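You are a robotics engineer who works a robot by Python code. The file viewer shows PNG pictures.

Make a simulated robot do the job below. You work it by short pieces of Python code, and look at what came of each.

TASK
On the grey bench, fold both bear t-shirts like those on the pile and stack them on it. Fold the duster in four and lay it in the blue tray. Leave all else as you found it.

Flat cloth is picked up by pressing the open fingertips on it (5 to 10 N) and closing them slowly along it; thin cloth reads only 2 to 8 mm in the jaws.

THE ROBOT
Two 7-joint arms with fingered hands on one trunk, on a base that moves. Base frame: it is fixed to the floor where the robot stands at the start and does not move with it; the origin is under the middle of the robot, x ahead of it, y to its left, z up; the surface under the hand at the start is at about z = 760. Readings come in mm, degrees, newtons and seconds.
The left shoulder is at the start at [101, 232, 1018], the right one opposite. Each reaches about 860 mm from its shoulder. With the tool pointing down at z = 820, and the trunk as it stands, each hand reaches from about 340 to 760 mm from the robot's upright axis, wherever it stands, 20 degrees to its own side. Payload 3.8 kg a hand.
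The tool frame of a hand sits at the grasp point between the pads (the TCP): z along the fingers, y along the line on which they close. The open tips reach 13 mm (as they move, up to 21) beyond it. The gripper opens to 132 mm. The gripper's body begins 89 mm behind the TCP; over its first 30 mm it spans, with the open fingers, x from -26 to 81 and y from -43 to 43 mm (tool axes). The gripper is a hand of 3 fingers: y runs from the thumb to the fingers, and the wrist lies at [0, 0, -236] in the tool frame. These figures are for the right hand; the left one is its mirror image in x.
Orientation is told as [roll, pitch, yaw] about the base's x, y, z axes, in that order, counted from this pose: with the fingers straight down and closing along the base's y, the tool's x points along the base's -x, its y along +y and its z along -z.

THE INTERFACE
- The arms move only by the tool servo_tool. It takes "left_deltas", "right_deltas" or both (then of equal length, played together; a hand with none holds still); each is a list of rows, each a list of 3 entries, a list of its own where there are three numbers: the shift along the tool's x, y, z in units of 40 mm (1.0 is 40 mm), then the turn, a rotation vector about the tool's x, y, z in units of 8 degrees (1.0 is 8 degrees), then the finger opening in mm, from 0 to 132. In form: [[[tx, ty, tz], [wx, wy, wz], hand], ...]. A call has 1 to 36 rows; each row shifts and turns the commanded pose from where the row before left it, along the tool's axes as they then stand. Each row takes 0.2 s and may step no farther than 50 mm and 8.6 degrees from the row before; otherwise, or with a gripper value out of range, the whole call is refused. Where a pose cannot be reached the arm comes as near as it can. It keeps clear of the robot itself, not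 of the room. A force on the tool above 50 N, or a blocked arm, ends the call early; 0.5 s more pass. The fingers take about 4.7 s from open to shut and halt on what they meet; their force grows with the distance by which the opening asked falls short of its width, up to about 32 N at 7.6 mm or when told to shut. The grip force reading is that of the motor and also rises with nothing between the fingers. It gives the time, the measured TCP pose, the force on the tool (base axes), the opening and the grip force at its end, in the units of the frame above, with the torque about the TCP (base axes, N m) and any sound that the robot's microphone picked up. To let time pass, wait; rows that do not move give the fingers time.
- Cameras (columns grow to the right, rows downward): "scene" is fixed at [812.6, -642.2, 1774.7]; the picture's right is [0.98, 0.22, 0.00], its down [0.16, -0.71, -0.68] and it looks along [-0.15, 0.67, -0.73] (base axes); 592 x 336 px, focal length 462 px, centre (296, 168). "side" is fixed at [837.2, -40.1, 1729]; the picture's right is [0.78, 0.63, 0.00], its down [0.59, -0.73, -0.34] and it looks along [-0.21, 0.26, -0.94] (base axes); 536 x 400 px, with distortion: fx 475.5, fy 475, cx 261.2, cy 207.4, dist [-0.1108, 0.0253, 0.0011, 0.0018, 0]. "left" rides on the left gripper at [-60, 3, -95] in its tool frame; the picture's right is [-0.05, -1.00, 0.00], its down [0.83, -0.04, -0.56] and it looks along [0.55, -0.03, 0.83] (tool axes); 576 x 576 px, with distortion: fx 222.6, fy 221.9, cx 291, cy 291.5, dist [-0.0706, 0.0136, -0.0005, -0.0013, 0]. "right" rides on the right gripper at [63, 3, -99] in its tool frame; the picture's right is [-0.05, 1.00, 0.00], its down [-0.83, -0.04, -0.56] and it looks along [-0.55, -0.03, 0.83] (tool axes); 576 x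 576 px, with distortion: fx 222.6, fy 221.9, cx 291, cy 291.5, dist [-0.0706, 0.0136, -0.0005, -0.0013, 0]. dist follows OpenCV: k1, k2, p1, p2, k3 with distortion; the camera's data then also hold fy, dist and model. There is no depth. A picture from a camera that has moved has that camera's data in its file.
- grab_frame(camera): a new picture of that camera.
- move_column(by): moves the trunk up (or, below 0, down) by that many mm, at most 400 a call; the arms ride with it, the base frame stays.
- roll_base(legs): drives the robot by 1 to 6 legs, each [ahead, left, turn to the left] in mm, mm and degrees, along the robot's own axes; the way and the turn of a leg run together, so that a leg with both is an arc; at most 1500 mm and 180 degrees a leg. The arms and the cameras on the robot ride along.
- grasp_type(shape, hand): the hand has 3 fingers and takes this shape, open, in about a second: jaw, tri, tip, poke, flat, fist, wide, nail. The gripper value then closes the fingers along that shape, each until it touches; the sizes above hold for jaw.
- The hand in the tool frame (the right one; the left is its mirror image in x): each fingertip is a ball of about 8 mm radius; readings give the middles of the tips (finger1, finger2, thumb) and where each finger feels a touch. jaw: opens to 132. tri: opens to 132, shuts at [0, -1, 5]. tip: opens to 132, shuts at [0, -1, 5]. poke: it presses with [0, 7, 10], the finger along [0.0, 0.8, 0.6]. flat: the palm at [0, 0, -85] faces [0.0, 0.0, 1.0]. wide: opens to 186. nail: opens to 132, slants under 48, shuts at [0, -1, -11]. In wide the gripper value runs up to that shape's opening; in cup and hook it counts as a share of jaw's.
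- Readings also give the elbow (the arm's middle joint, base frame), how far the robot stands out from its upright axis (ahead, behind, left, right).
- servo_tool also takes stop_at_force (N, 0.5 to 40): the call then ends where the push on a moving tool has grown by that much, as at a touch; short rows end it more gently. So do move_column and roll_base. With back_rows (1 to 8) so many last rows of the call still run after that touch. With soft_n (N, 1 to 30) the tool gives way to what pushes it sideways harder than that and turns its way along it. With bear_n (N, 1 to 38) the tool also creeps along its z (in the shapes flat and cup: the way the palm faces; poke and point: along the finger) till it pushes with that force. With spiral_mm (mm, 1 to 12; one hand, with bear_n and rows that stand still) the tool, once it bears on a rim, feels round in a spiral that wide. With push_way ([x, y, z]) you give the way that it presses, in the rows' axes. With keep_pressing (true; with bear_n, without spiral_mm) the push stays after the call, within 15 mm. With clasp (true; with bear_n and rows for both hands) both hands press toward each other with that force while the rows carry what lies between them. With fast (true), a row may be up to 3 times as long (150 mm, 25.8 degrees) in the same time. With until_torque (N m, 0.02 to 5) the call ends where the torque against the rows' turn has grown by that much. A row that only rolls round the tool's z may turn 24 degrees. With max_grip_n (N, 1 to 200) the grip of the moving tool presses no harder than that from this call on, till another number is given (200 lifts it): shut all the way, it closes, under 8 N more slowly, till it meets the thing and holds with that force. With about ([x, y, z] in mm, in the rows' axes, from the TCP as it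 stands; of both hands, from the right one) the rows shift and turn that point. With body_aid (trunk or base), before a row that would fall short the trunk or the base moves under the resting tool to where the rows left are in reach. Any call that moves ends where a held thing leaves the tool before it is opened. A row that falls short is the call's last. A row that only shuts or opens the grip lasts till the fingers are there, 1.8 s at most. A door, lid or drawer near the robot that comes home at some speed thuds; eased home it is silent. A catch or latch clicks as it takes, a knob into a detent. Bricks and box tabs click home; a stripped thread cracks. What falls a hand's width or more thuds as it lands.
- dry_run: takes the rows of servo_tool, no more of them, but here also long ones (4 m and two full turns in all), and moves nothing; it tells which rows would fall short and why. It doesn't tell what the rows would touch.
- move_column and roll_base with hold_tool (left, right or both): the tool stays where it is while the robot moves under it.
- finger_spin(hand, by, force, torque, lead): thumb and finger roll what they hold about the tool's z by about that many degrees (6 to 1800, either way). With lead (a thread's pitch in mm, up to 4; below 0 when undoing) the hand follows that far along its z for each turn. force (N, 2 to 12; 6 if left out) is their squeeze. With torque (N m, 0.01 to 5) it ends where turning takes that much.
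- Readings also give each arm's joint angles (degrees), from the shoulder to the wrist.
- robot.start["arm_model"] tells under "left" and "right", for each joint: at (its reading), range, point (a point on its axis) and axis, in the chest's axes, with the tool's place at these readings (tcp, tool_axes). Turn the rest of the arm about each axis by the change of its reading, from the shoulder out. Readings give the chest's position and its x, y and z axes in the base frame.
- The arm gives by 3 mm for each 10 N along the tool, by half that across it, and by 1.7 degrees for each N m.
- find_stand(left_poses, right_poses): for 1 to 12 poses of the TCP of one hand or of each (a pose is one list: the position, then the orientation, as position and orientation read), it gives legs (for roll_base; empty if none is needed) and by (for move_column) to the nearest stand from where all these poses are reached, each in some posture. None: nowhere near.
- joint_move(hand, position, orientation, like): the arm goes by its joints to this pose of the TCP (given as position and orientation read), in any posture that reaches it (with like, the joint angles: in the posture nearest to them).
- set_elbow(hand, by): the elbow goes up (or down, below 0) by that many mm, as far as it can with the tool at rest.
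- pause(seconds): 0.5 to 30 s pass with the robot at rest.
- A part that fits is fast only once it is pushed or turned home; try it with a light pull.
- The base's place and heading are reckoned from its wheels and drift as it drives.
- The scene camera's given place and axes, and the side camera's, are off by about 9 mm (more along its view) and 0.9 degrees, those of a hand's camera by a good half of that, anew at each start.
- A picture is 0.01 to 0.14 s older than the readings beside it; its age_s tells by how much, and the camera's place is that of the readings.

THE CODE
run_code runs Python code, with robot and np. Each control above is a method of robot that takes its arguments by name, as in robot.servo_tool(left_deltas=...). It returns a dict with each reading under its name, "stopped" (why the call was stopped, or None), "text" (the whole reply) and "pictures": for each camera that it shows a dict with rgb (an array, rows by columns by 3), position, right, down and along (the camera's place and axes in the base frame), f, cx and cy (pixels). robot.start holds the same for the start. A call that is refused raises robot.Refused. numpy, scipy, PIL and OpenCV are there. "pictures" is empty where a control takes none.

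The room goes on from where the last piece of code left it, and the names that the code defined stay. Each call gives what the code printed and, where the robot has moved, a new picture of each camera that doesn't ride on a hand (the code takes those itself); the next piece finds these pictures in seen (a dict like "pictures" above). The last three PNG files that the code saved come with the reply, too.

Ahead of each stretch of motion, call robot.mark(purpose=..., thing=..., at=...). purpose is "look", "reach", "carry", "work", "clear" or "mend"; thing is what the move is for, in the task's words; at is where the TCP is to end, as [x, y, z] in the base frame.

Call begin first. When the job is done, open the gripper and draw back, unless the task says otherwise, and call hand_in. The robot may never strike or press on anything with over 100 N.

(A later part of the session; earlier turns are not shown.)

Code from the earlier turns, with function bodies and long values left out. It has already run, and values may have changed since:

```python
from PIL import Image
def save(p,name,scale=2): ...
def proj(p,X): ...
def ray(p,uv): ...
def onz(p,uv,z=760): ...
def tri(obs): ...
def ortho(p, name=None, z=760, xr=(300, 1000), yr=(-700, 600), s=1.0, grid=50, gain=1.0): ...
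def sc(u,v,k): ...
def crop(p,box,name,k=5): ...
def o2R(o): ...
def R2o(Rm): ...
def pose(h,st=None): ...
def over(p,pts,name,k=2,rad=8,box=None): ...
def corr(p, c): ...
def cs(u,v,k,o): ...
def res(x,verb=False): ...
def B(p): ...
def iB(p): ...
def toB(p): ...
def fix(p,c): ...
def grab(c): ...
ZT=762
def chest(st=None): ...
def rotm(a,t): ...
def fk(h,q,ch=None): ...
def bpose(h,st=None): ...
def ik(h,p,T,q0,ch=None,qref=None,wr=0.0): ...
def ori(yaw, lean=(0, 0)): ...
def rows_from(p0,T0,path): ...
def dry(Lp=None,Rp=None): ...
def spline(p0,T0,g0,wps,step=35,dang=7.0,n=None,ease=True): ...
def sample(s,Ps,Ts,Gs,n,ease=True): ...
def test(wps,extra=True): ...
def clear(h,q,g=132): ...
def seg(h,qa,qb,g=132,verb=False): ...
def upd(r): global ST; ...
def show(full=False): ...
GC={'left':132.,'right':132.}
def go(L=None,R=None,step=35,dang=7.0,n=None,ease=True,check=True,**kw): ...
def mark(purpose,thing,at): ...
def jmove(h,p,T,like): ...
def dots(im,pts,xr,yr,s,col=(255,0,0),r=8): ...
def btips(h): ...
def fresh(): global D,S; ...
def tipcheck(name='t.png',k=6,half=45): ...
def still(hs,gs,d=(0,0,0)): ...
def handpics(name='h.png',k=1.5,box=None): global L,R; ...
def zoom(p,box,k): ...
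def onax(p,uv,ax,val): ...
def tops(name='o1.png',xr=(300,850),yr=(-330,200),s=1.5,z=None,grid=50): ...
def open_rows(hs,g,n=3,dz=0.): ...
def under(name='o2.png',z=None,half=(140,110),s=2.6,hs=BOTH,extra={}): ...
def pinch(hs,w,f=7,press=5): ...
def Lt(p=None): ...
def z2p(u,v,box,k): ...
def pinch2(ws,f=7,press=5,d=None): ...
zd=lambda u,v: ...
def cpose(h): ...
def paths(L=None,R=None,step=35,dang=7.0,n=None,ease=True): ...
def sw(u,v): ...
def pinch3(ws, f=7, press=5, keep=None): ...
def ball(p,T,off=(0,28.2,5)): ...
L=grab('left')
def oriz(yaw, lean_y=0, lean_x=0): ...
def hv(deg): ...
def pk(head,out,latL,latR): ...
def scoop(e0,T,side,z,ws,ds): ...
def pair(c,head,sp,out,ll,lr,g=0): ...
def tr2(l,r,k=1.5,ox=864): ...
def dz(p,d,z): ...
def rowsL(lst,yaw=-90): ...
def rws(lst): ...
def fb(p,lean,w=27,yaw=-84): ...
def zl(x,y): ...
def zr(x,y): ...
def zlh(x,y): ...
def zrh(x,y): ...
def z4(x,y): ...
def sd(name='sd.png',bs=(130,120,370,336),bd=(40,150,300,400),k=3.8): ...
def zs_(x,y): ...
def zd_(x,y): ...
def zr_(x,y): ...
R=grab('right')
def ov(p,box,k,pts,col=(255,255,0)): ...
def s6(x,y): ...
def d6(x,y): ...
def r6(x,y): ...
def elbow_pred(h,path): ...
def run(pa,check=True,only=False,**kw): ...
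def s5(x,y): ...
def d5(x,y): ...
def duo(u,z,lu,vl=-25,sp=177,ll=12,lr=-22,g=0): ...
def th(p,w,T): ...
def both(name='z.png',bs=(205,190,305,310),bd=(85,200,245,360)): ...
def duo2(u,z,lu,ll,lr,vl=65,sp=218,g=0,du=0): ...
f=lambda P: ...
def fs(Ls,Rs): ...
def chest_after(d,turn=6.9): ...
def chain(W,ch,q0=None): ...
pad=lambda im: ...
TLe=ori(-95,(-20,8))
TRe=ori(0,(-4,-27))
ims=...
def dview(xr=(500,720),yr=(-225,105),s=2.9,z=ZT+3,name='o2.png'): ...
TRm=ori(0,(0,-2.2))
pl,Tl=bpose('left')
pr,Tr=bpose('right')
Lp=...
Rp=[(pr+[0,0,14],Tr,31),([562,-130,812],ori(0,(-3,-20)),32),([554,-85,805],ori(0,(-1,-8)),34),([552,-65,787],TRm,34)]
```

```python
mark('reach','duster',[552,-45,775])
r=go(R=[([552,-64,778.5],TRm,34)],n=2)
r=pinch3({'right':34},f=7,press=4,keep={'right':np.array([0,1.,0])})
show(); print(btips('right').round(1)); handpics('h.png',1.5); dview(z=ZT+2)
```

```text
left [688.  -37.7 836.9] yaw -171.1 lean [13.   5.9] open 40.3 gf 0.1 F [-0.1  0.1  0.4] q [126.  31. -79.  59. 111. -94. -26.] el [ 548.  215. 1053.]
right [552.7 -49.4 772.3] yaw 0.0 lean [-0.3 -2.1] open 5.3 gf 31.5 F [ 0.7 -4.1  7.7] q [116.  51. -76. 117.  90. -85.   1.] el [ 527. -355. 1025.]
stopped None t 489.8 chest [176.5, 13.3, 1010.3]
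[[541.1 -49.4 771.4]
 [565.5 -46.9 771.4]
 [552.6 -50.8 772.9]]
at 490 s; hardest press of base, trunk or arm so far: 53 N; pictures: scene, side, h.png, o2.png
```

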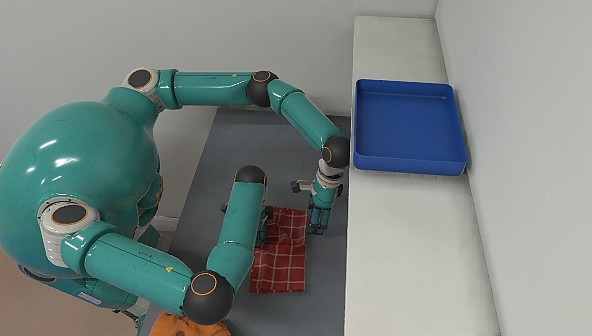

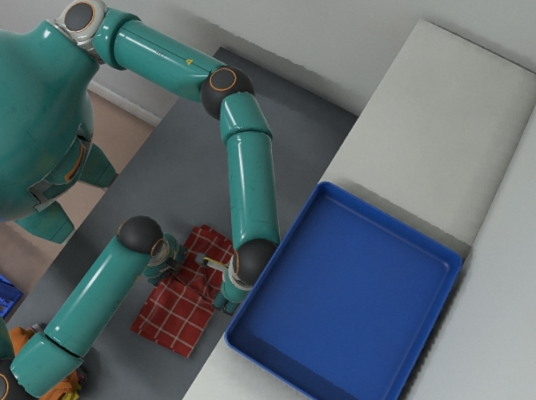

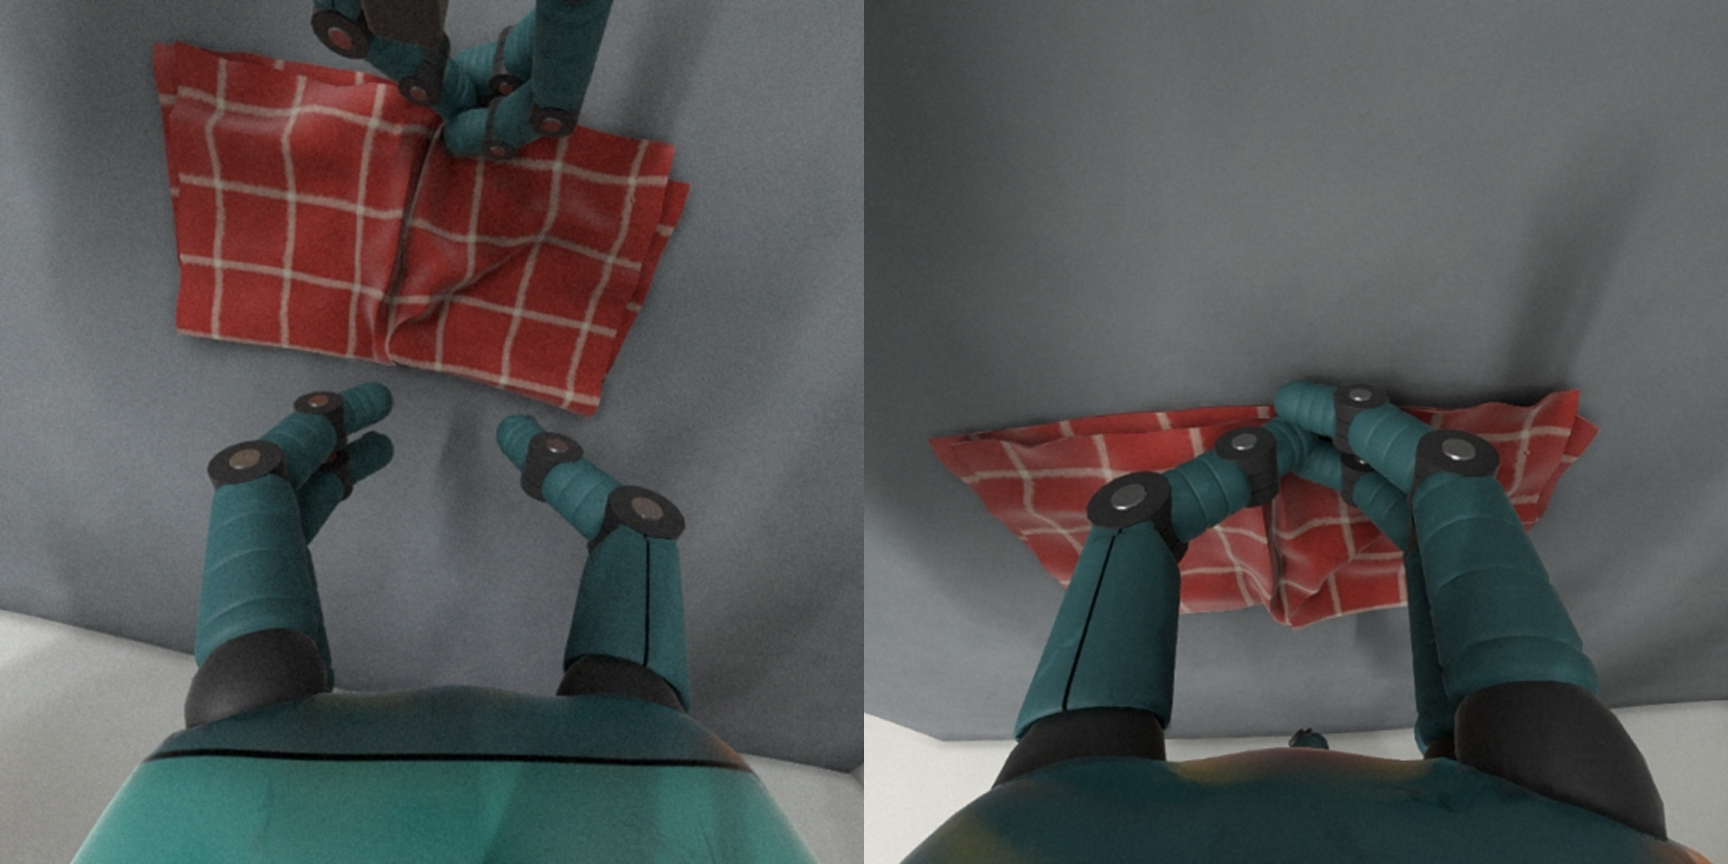

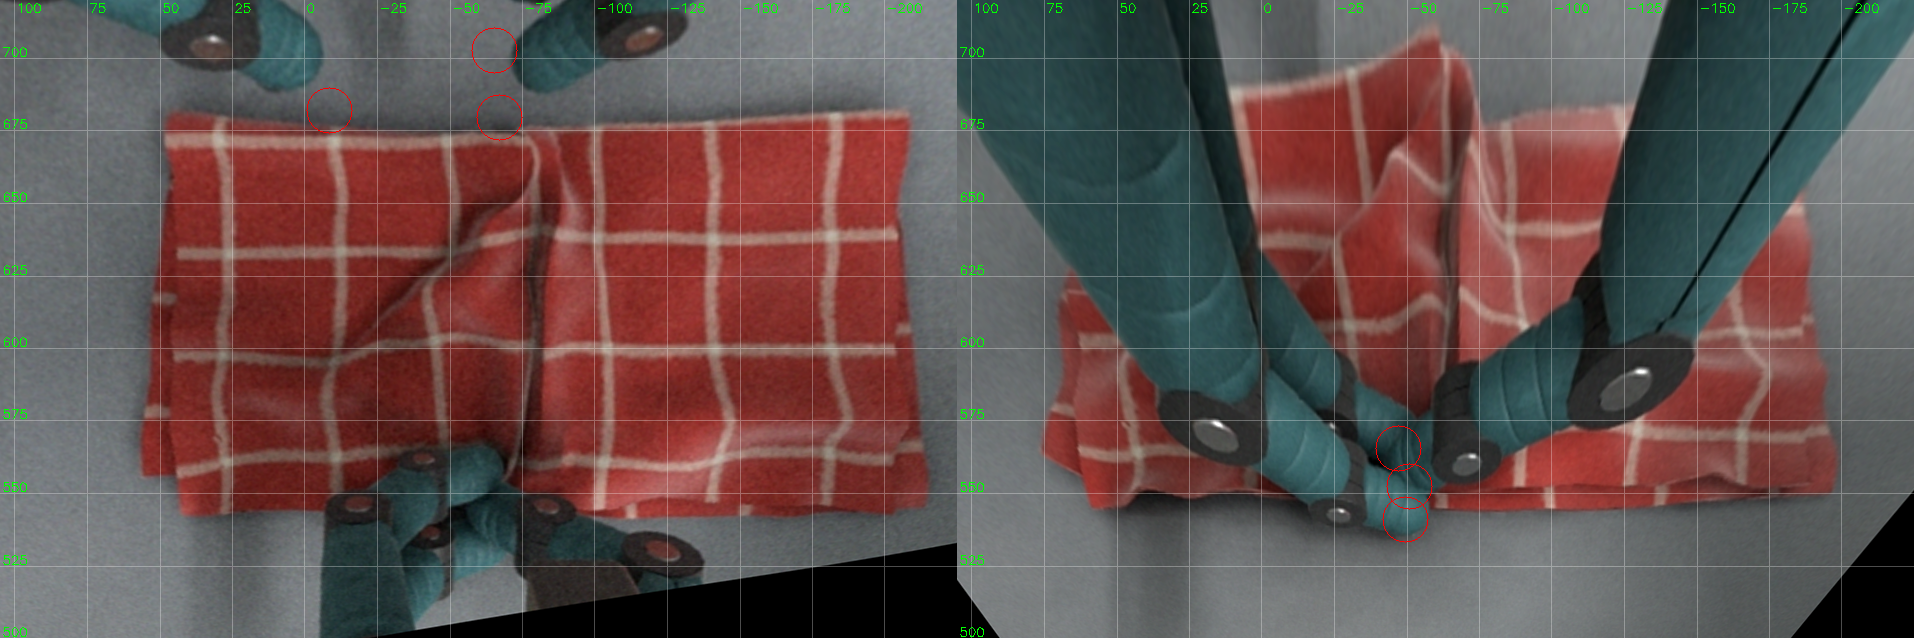

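```python
mark('mend','duster',[556,-54,795])
r=go(R=[([553,-51,783],ori(0,(-1,-2)),0),([556,-55,794],ori(0,(-2,-1.5)),0)],n=4)
show(); print(btips('right').round(1)); handpics('h.png',1.5); dview(z=ZT+2)
```

```text
left [688.3 -37.6 837. ] yaw -171.1 lean [12.9  6. ] open 40.3 gf 0.1 F [0.  0.2 0.4] q [126.  31. -79.  59. 111. -94. -26.] el [ 548.  215. 1054.]
right [555.2 -55.2 793.1] yaw 0.1 lean [-1.8 -1.4] open 0.5 gf 32.2 F [ 1.1 -0.7 -0.4] q [118.  52. -75. 118.  92. -87.   1.] el [ 525. -359. 1037.]
stopped None t 490.9 chest [176.8, 13.5, 1010.3]
[[543.4 -55.9 790.1]
 [567.7 -52.1 791.2]
 [555.7 -55.1 794.1]]
at 491 s; hardest press of base, trunk or arm so far: 53 N; pictures: scene, side, h.png, o2.png
```

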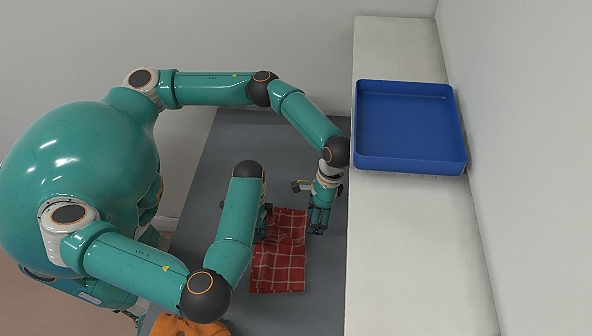

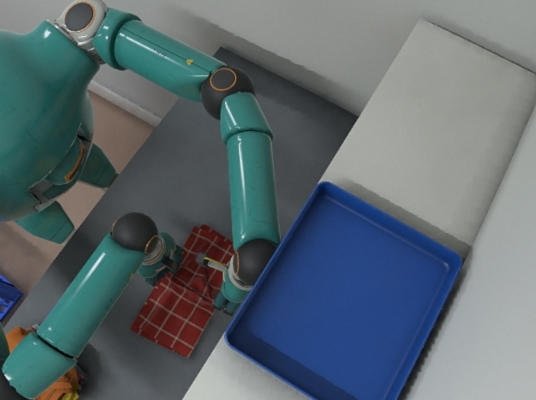

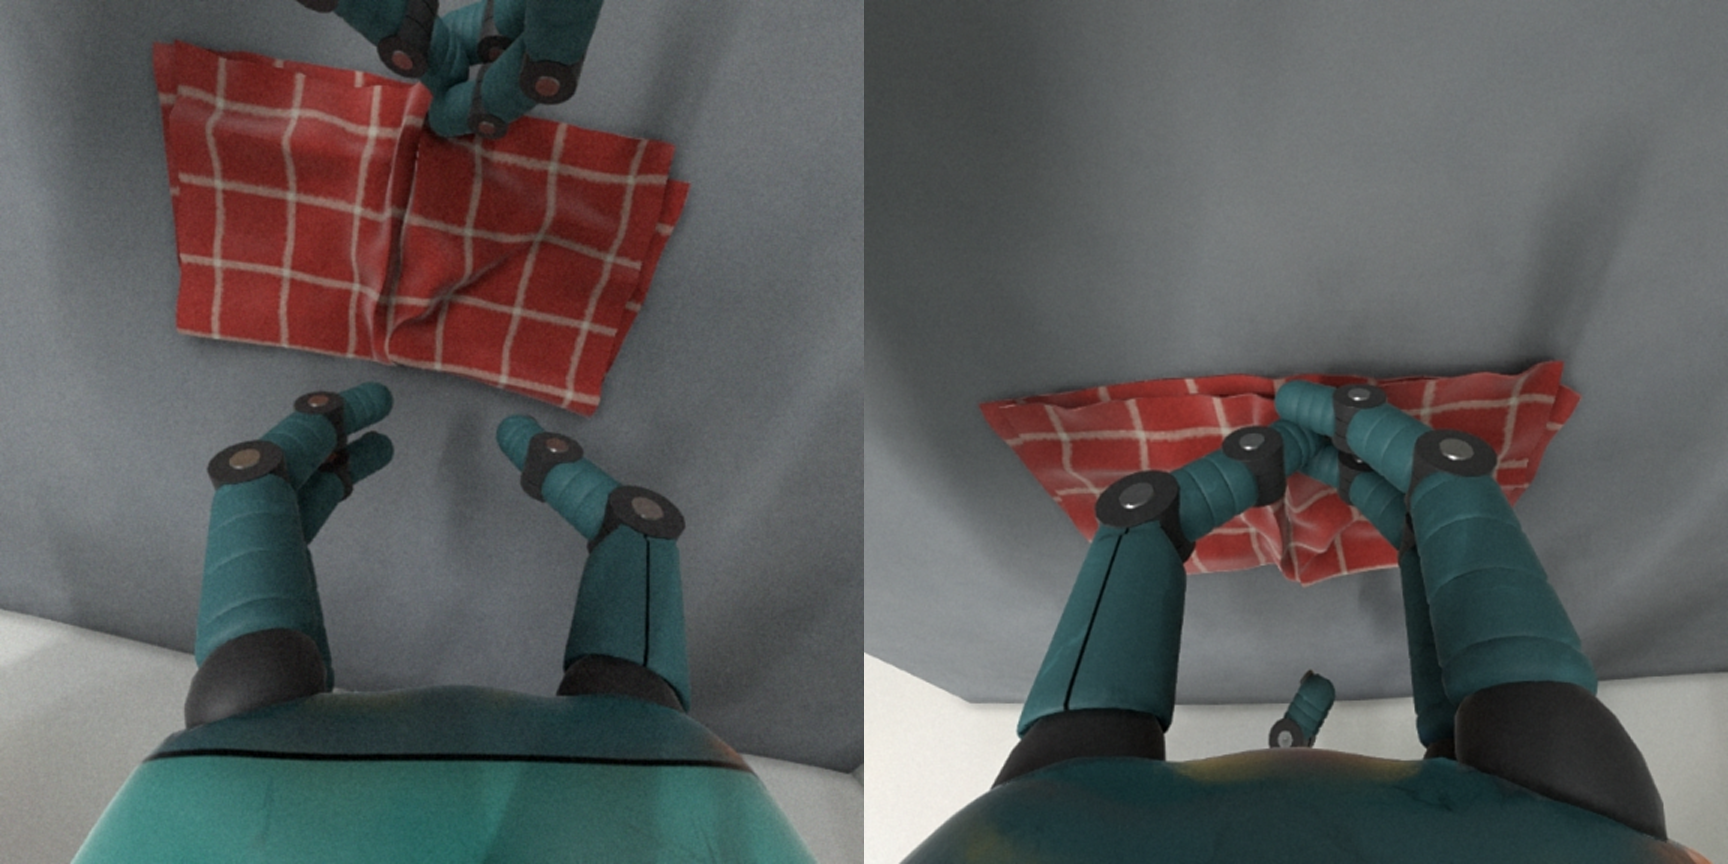

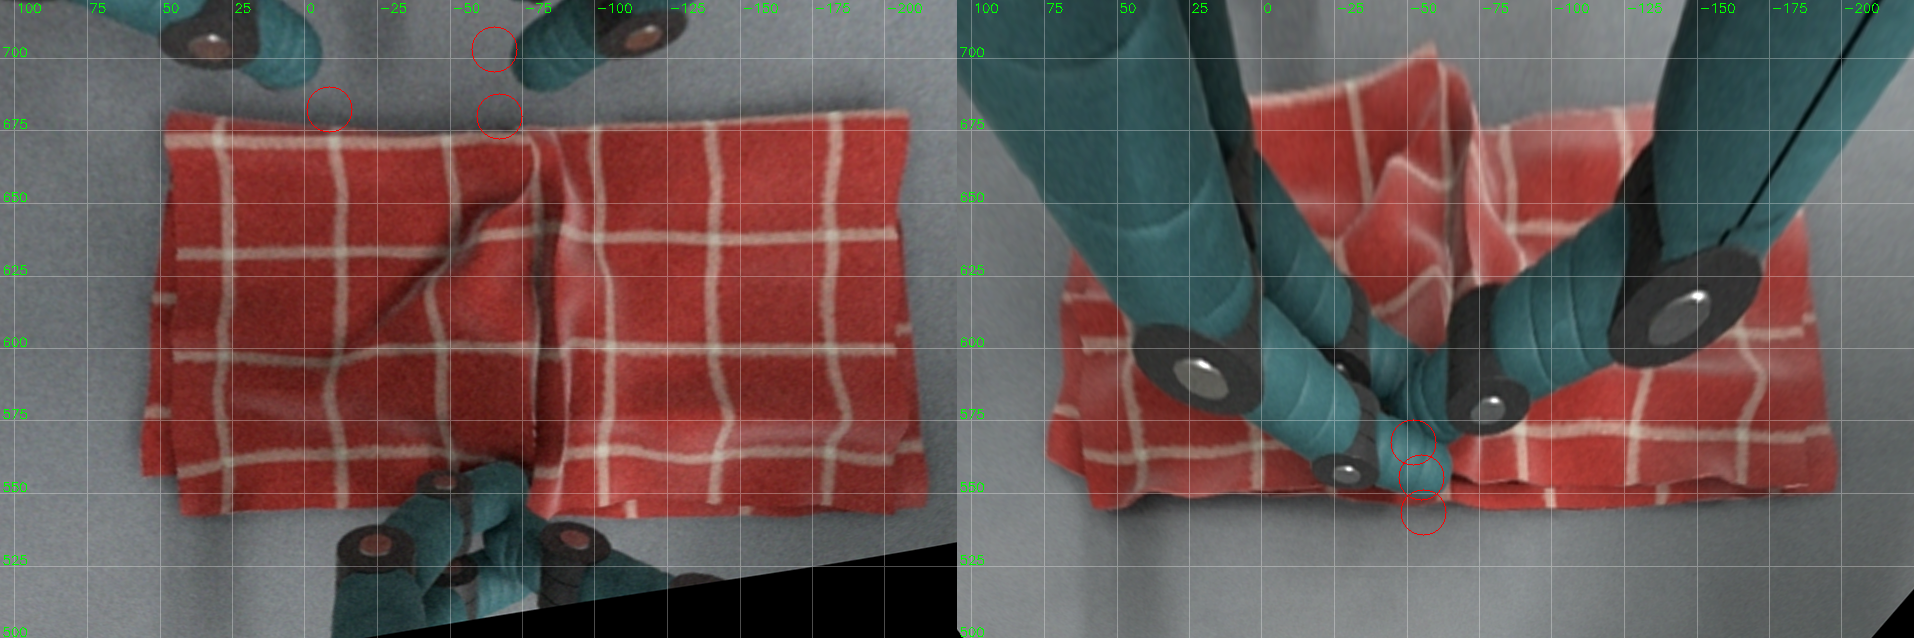

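```python
TRm=ori(0,(0,-1.6))
P=[([559,-58,796],8),([563,-61,796],14),([567,-63,794],20),([570,-64,791],26),([571,-64,787],31),([571,-64,782],34),([571,-64,778],34),([572,-64,776.8],34),([578,-64,776.6],34),([586,-64,776.6],34),([594,-64,776.6],34),([601,-64,776.6],34),([606,-64,776.8],34),([607,-64,781],34),([604,-64,790],34),([592,-64,796],34),([574,-64,796],33),([563,-63.5,791],32),([561,-63.5,786],32)]
Rp=[(np.array(p,float),TRm,g) for p,g in P]
mark('mend','duster',Rp[-1][0])
pl,Tl=bpose('left')
Lp=spline(pl,Tl,GC['left'],[([712,-38,842],ori(-172,(13,8)),42)],20,7,8,True); Lp=Lp+[Lp[-1]]*(len(Rp)-len(Lp))
run({'left':Lp,'right':Rp},only=True)
r=run({'left':Lp,'right':Rp})
show(); print(btips('right').round(1)); handpics('h.png',1.5); dview(z=ZT+2)
```

```text
dry ok 19 rows
left [711.7 -37.7 841.5] yaw -171.6 lean [12.8  7.9] open 40.3 gf 0.0 F [-0.3  0.2  0.6] q [126.  29. -78.  50. 110. -95. -32.] el [ 547.  200. 1051.]
right [561.7 -63.2 786.1] yaw 0.0 lean [-0.2 -1.8] open 32.2 gf 0.1 F [ 0.9 -0.7  0.1] q [116.  54. -75. 116.  92. -86.  -2.] el [ 522. -368. 1032.]
stopped None t 495.1 chest [176.8, 13.5, 1010.7]
[[549.8 -38.9 781.6]
 [573.6 -38.9 782.2]
 [561.4 -89.1 781.4]]
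at 495 s; hardest press of base, trunk or arm so far: 53 N; pictures: scene, side, h.png, o2.png
```

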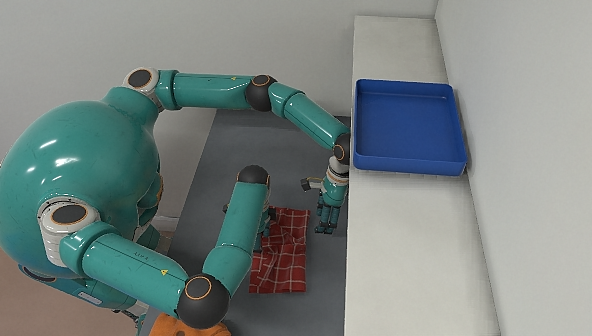

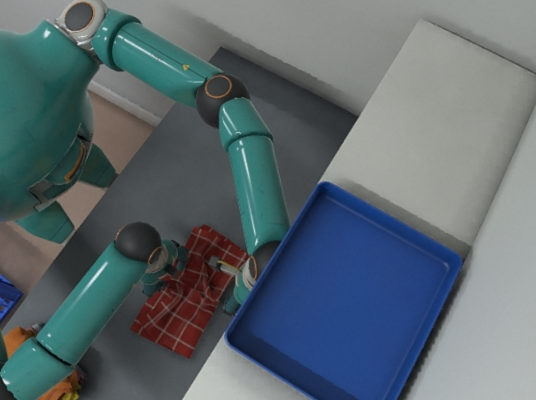

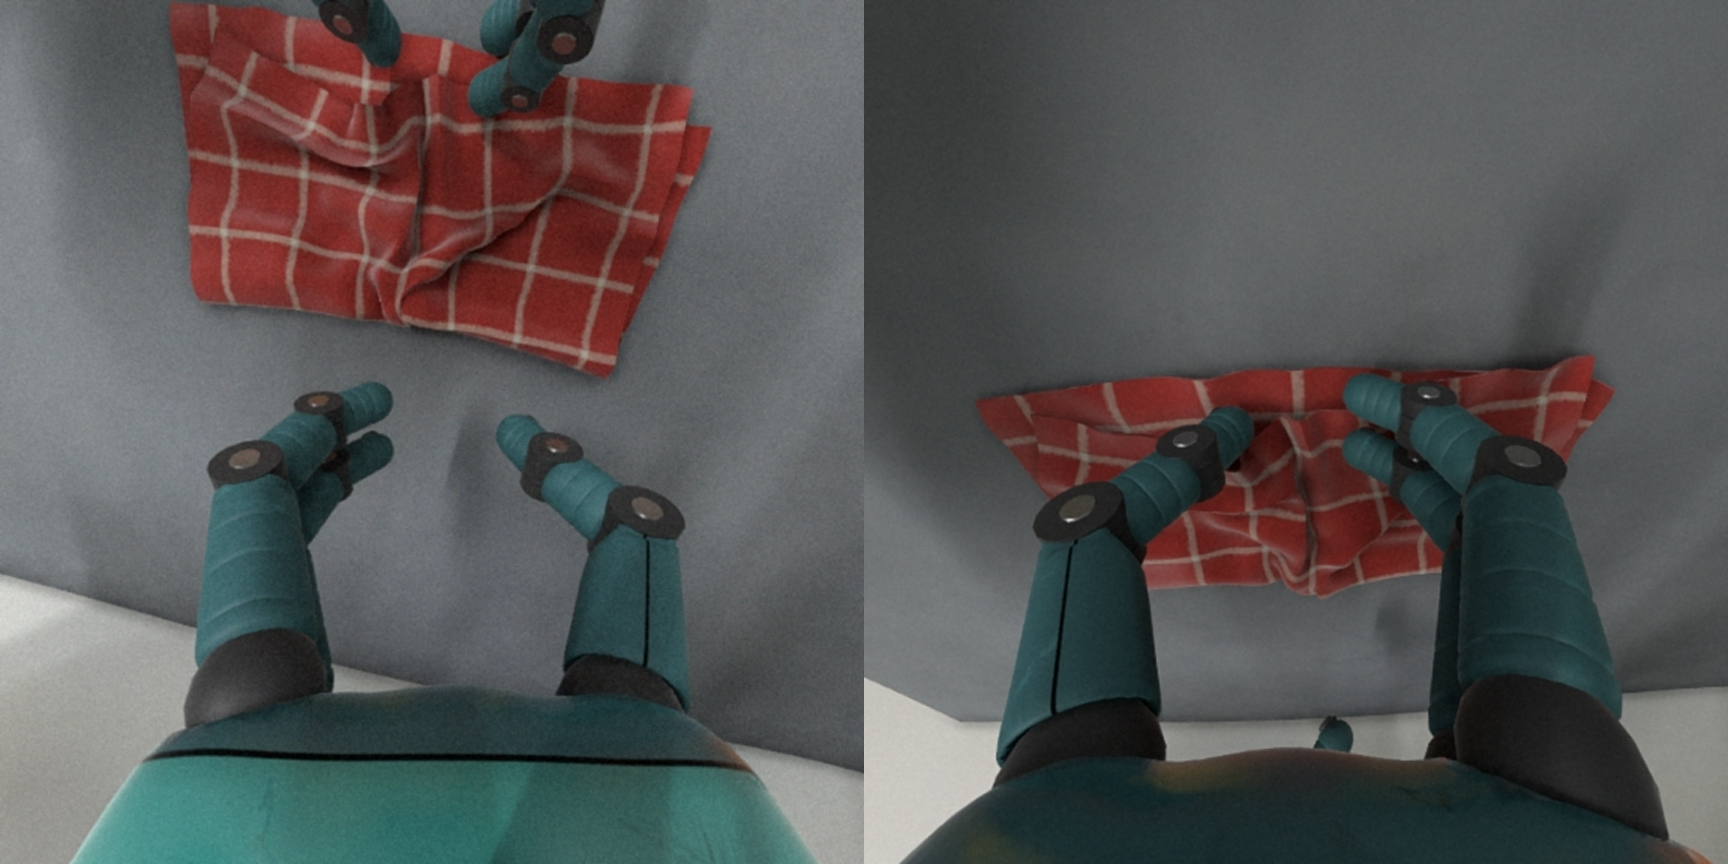

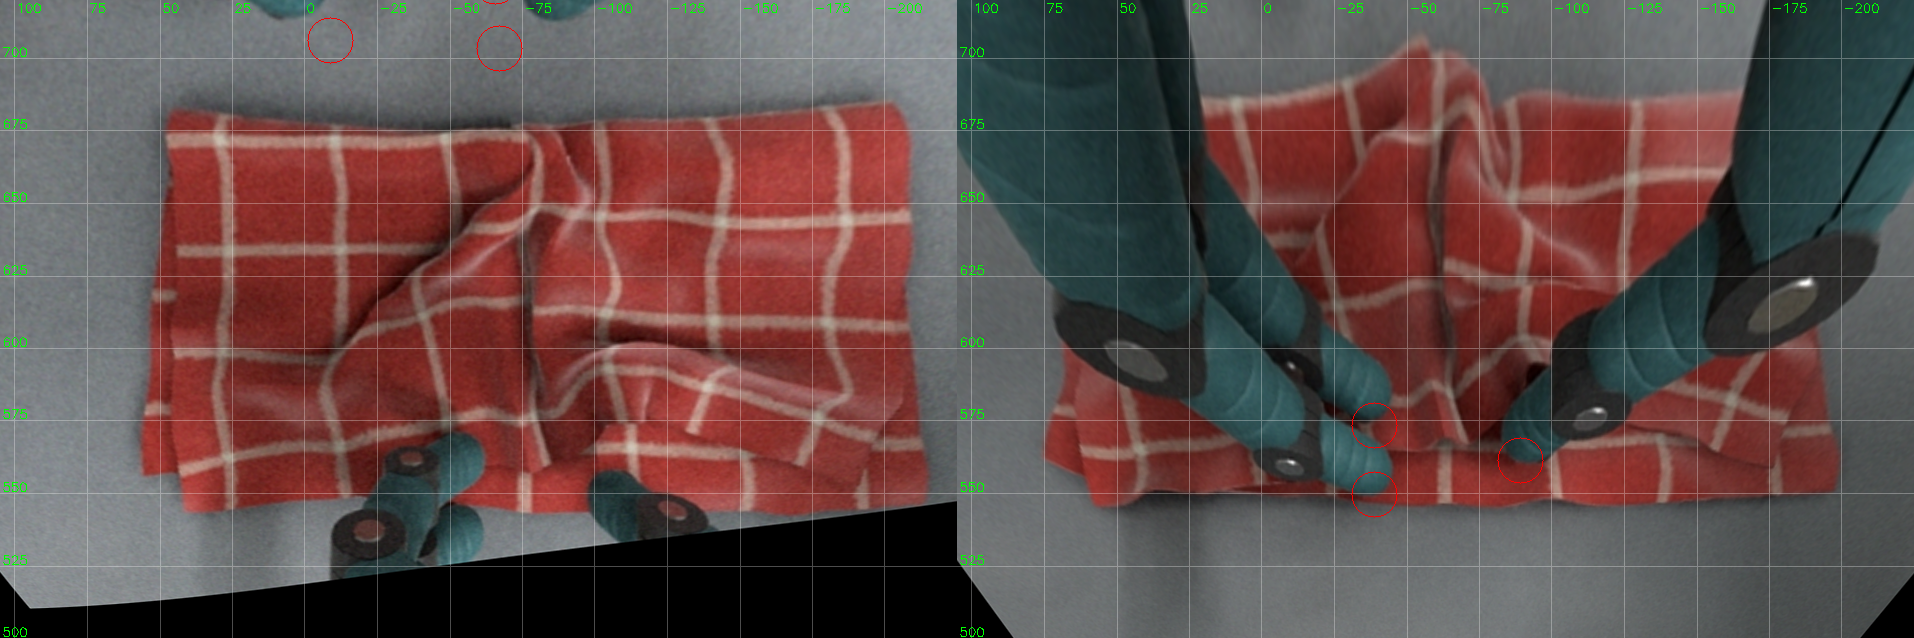

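```python
TRm=ori(0,(-1.2,-2.4))
mark('reach','duster',[560,-48,775])
r=go(L=[([692,-42,828],ori(-173,(13,6)),42)],R=[([560,-64,778.5],TRm,38)],n=4)
r=pinch3({'right':38},f=7,press=3,keep={'right':np.array([0,1.,0])})
show(); print(btips('right').round(1)); handpics('h.png',1.5); dview(z=ZT+2)
```

```text
left [692.2 -41.8 828.2] yaw -172.2 lean [13.1  6.3] open 40.3 gf 0.0 F [-0.1  0.1  0.5] q [125.  30. -78.  56. 110. -94. -28.] el [ 548.  208. 1046.]
right [559.9 -47.4 771.8] yaw -0.0 lean [-1.3 -2.4] open 7.4 gf 31.8 F [ 1.6 -3.4  4.3] q [115.  51. -76. 116.  89. -85.   1.] el [ 527. -354. 1022.]
stopped None t 498.8 chest [176.6, 13.3, 1010.7]
[[548.7 -48.4 771.4]
 [572.3 -42.  770.7]
 [559.6 -52.3 771.5]]
at 499 s; hardest press of base, trunk or arm so far: 53 N; pictures: scene, side, h.png, o2.png
```

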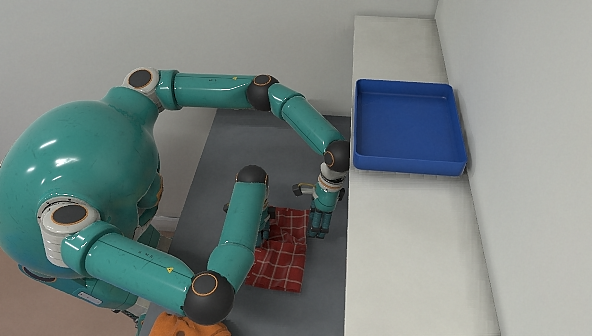

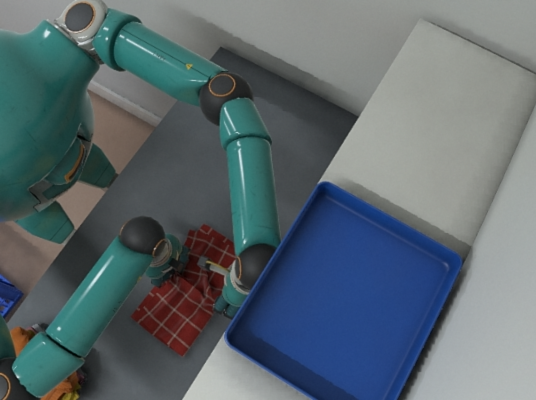

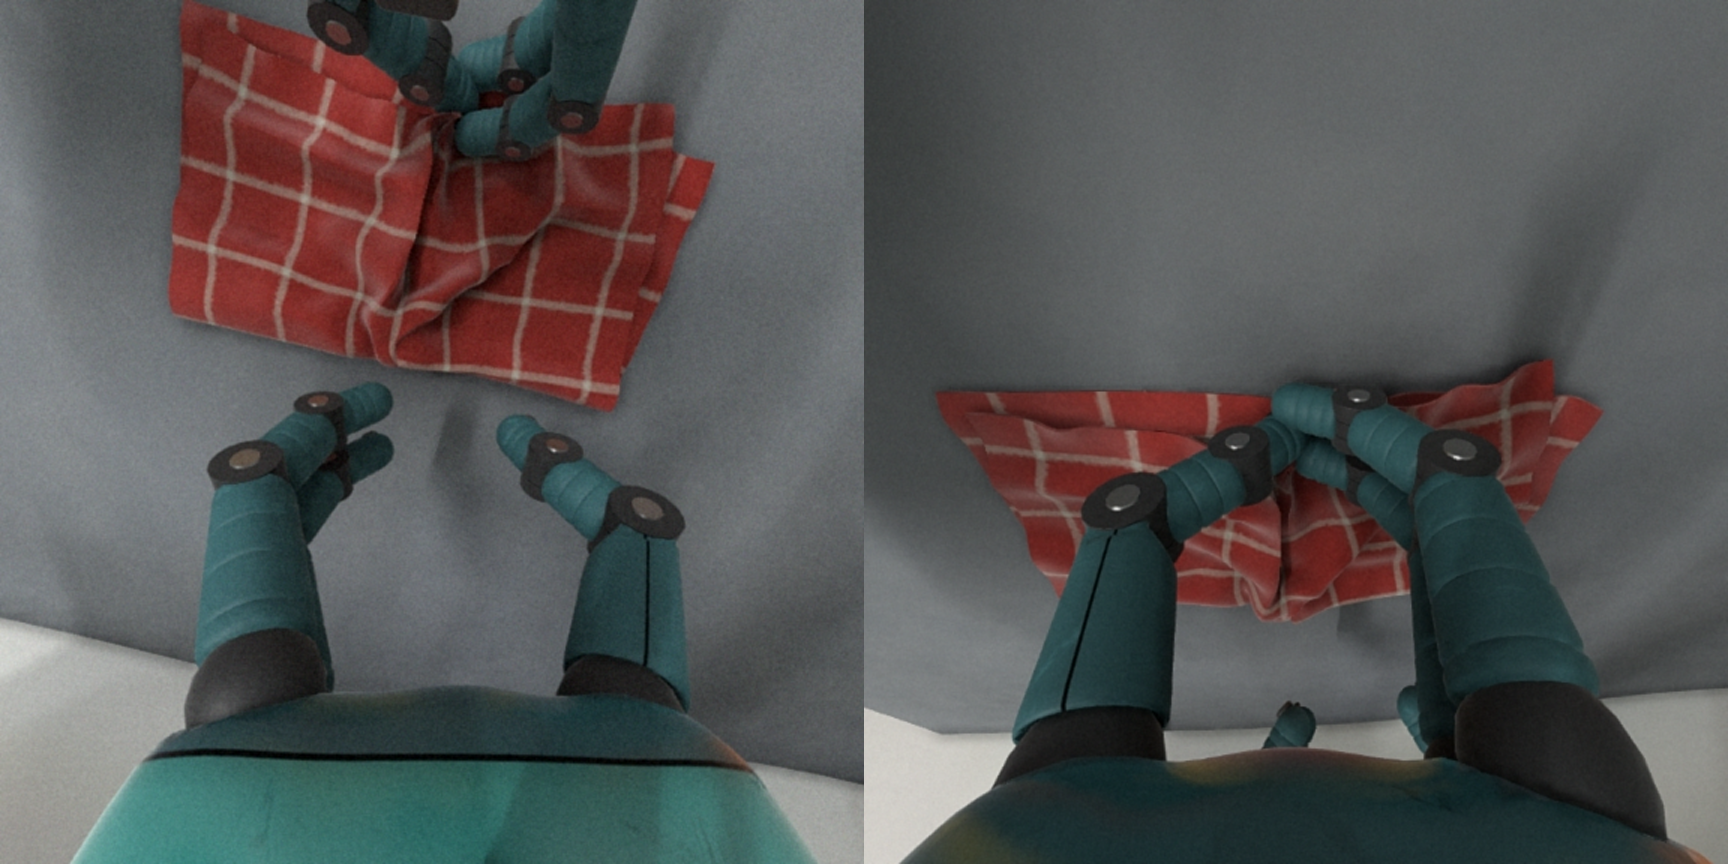

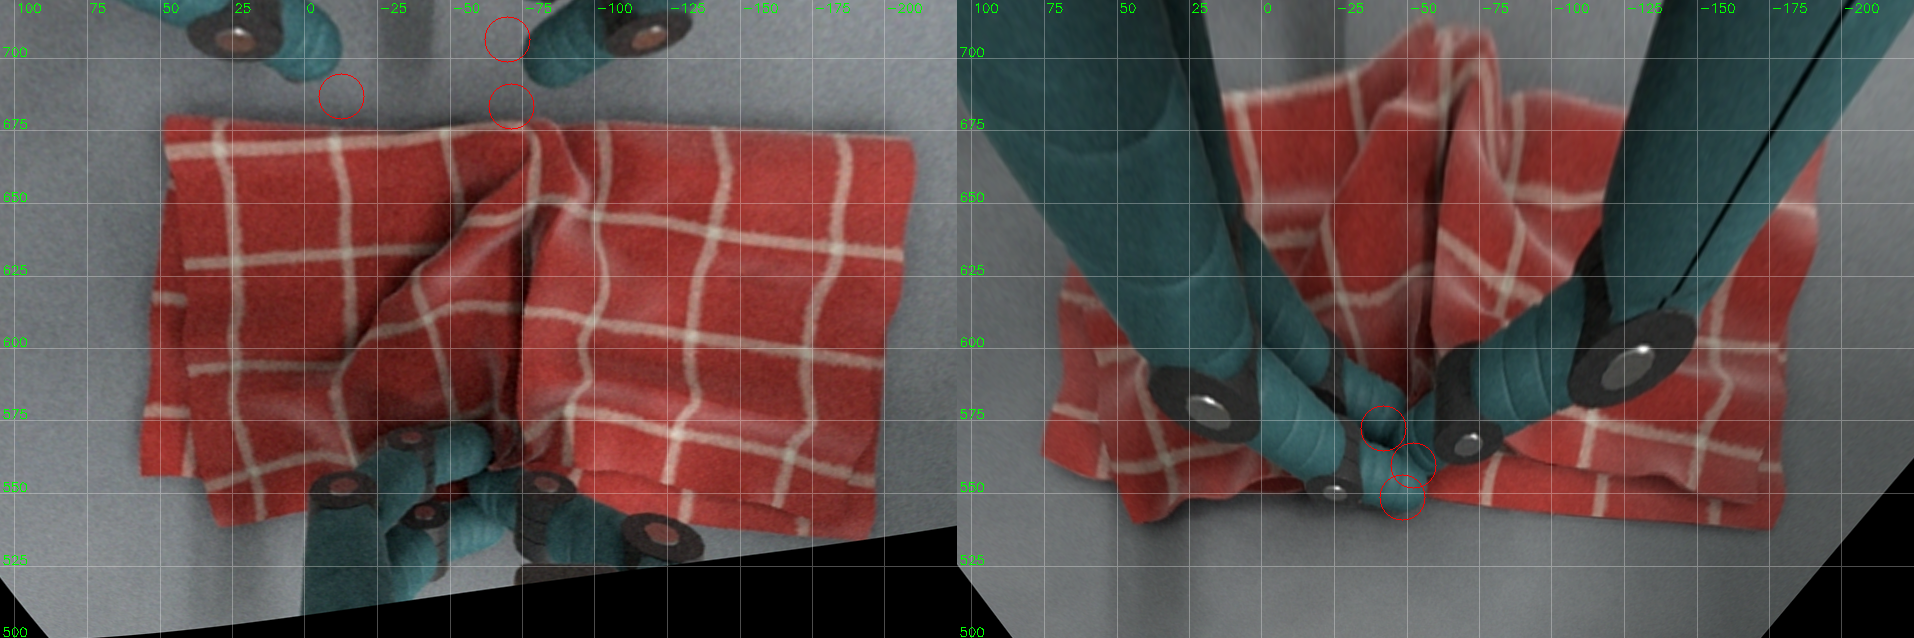

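```python
mark('carry','duster',[556,-52,800])
r=go(R=[([560,-48,782],ori(0,(-2,-2)),0),([557,-52,798],ori(0,(-8,-1)),0)],n=5)
show(); print(btips('right').round(1)); handpics('h.png',1.5); 
a1=np.clip(zoom(L,(220,0,400,150),5.5)*1.4,0,255).astype(np.uint8); a2=np.clip(zoom(R,(210,210,390,400),4.5)*1.6,0,255).astype(np.uint8)
H=max(a1.shape[0],a2.shape[0]); pad=lambda im:np.pad(im,((0,H-im.shape[0]),(0,0),(0,0)))
Image.fromarray(np.hstack([pad(a1),pad(a2)])).save('z.png')
```

```text
left [692.3 -41.6 828.3] yaw -172.2 lean [13.1  6.3] open 40.3 gf 0.0 F [-0.1  0.1  0.3] q [125.  30. -78.  56. 110. -94. -28.] el [ 548.  208. 1046.]
right [558.4 -52.6 797.3] yaw 0.2 lean [-6.9 -1.1] open 0.0 gf 32.5 F [ 1.1 -0.7 -0.6] q [118.  52. -75. 121.  87. -88.   5.] el [ 526. -356. 1040.]
stopped stopped in row 5 (right hand): the held thing left the tool; the commanded pose is now the measured one t 500.0 chest [176.6, 13.5, 1010.7]
[[546.5 -52.  795. ]
 [570.1 -57.3 799.6]
 [558.5 -50.3 798.8]]
at 500 s; hardest press of base, trunk or arm so far: 53 N; pictures: scene, side, h.png, z.png
```

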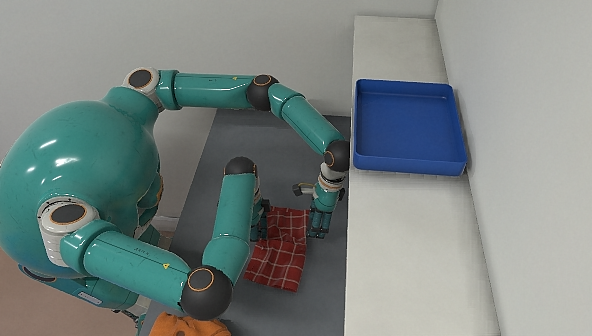

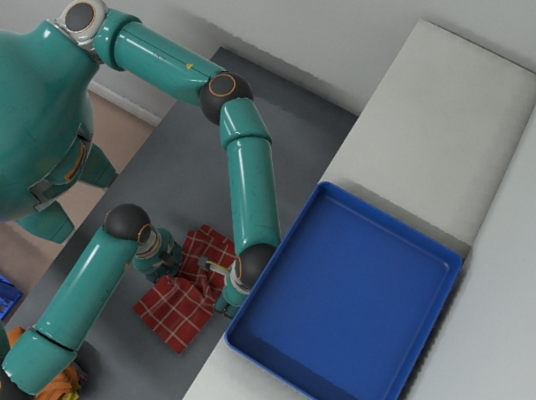

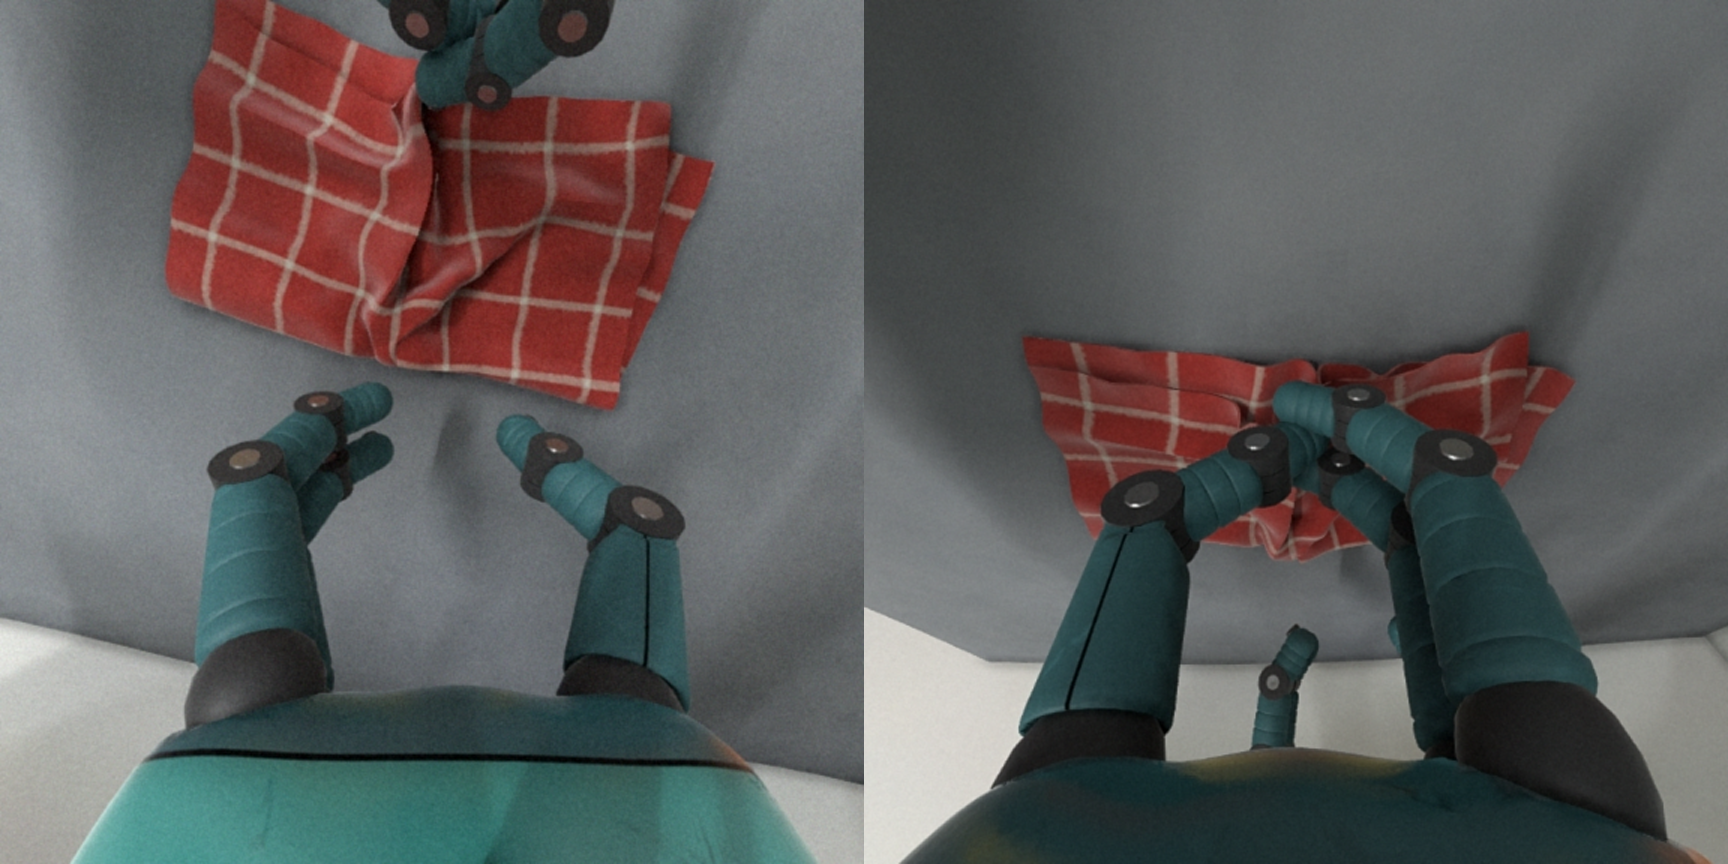

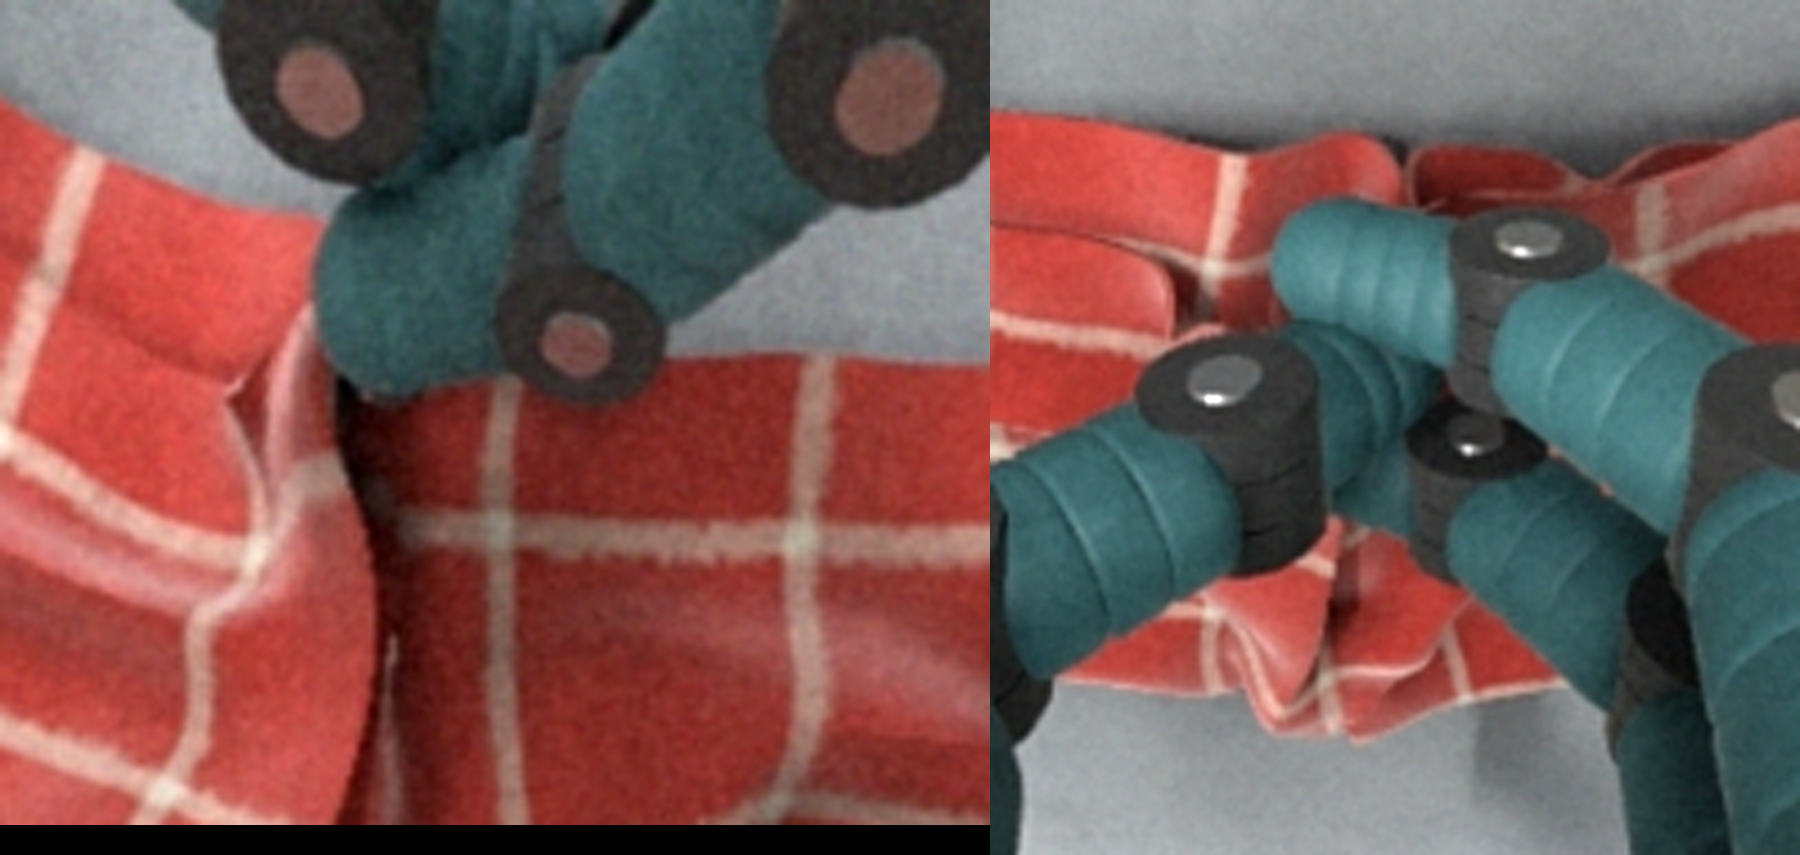

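```python
fresh(); dview(z=ZT+2); both(bs=(225,190,325,310),bd=(115,205,255,365))
```

```text
at 500 s; hardest press of base, trunk or arm so far: 53 N; pictures: o2.png, z.png
```

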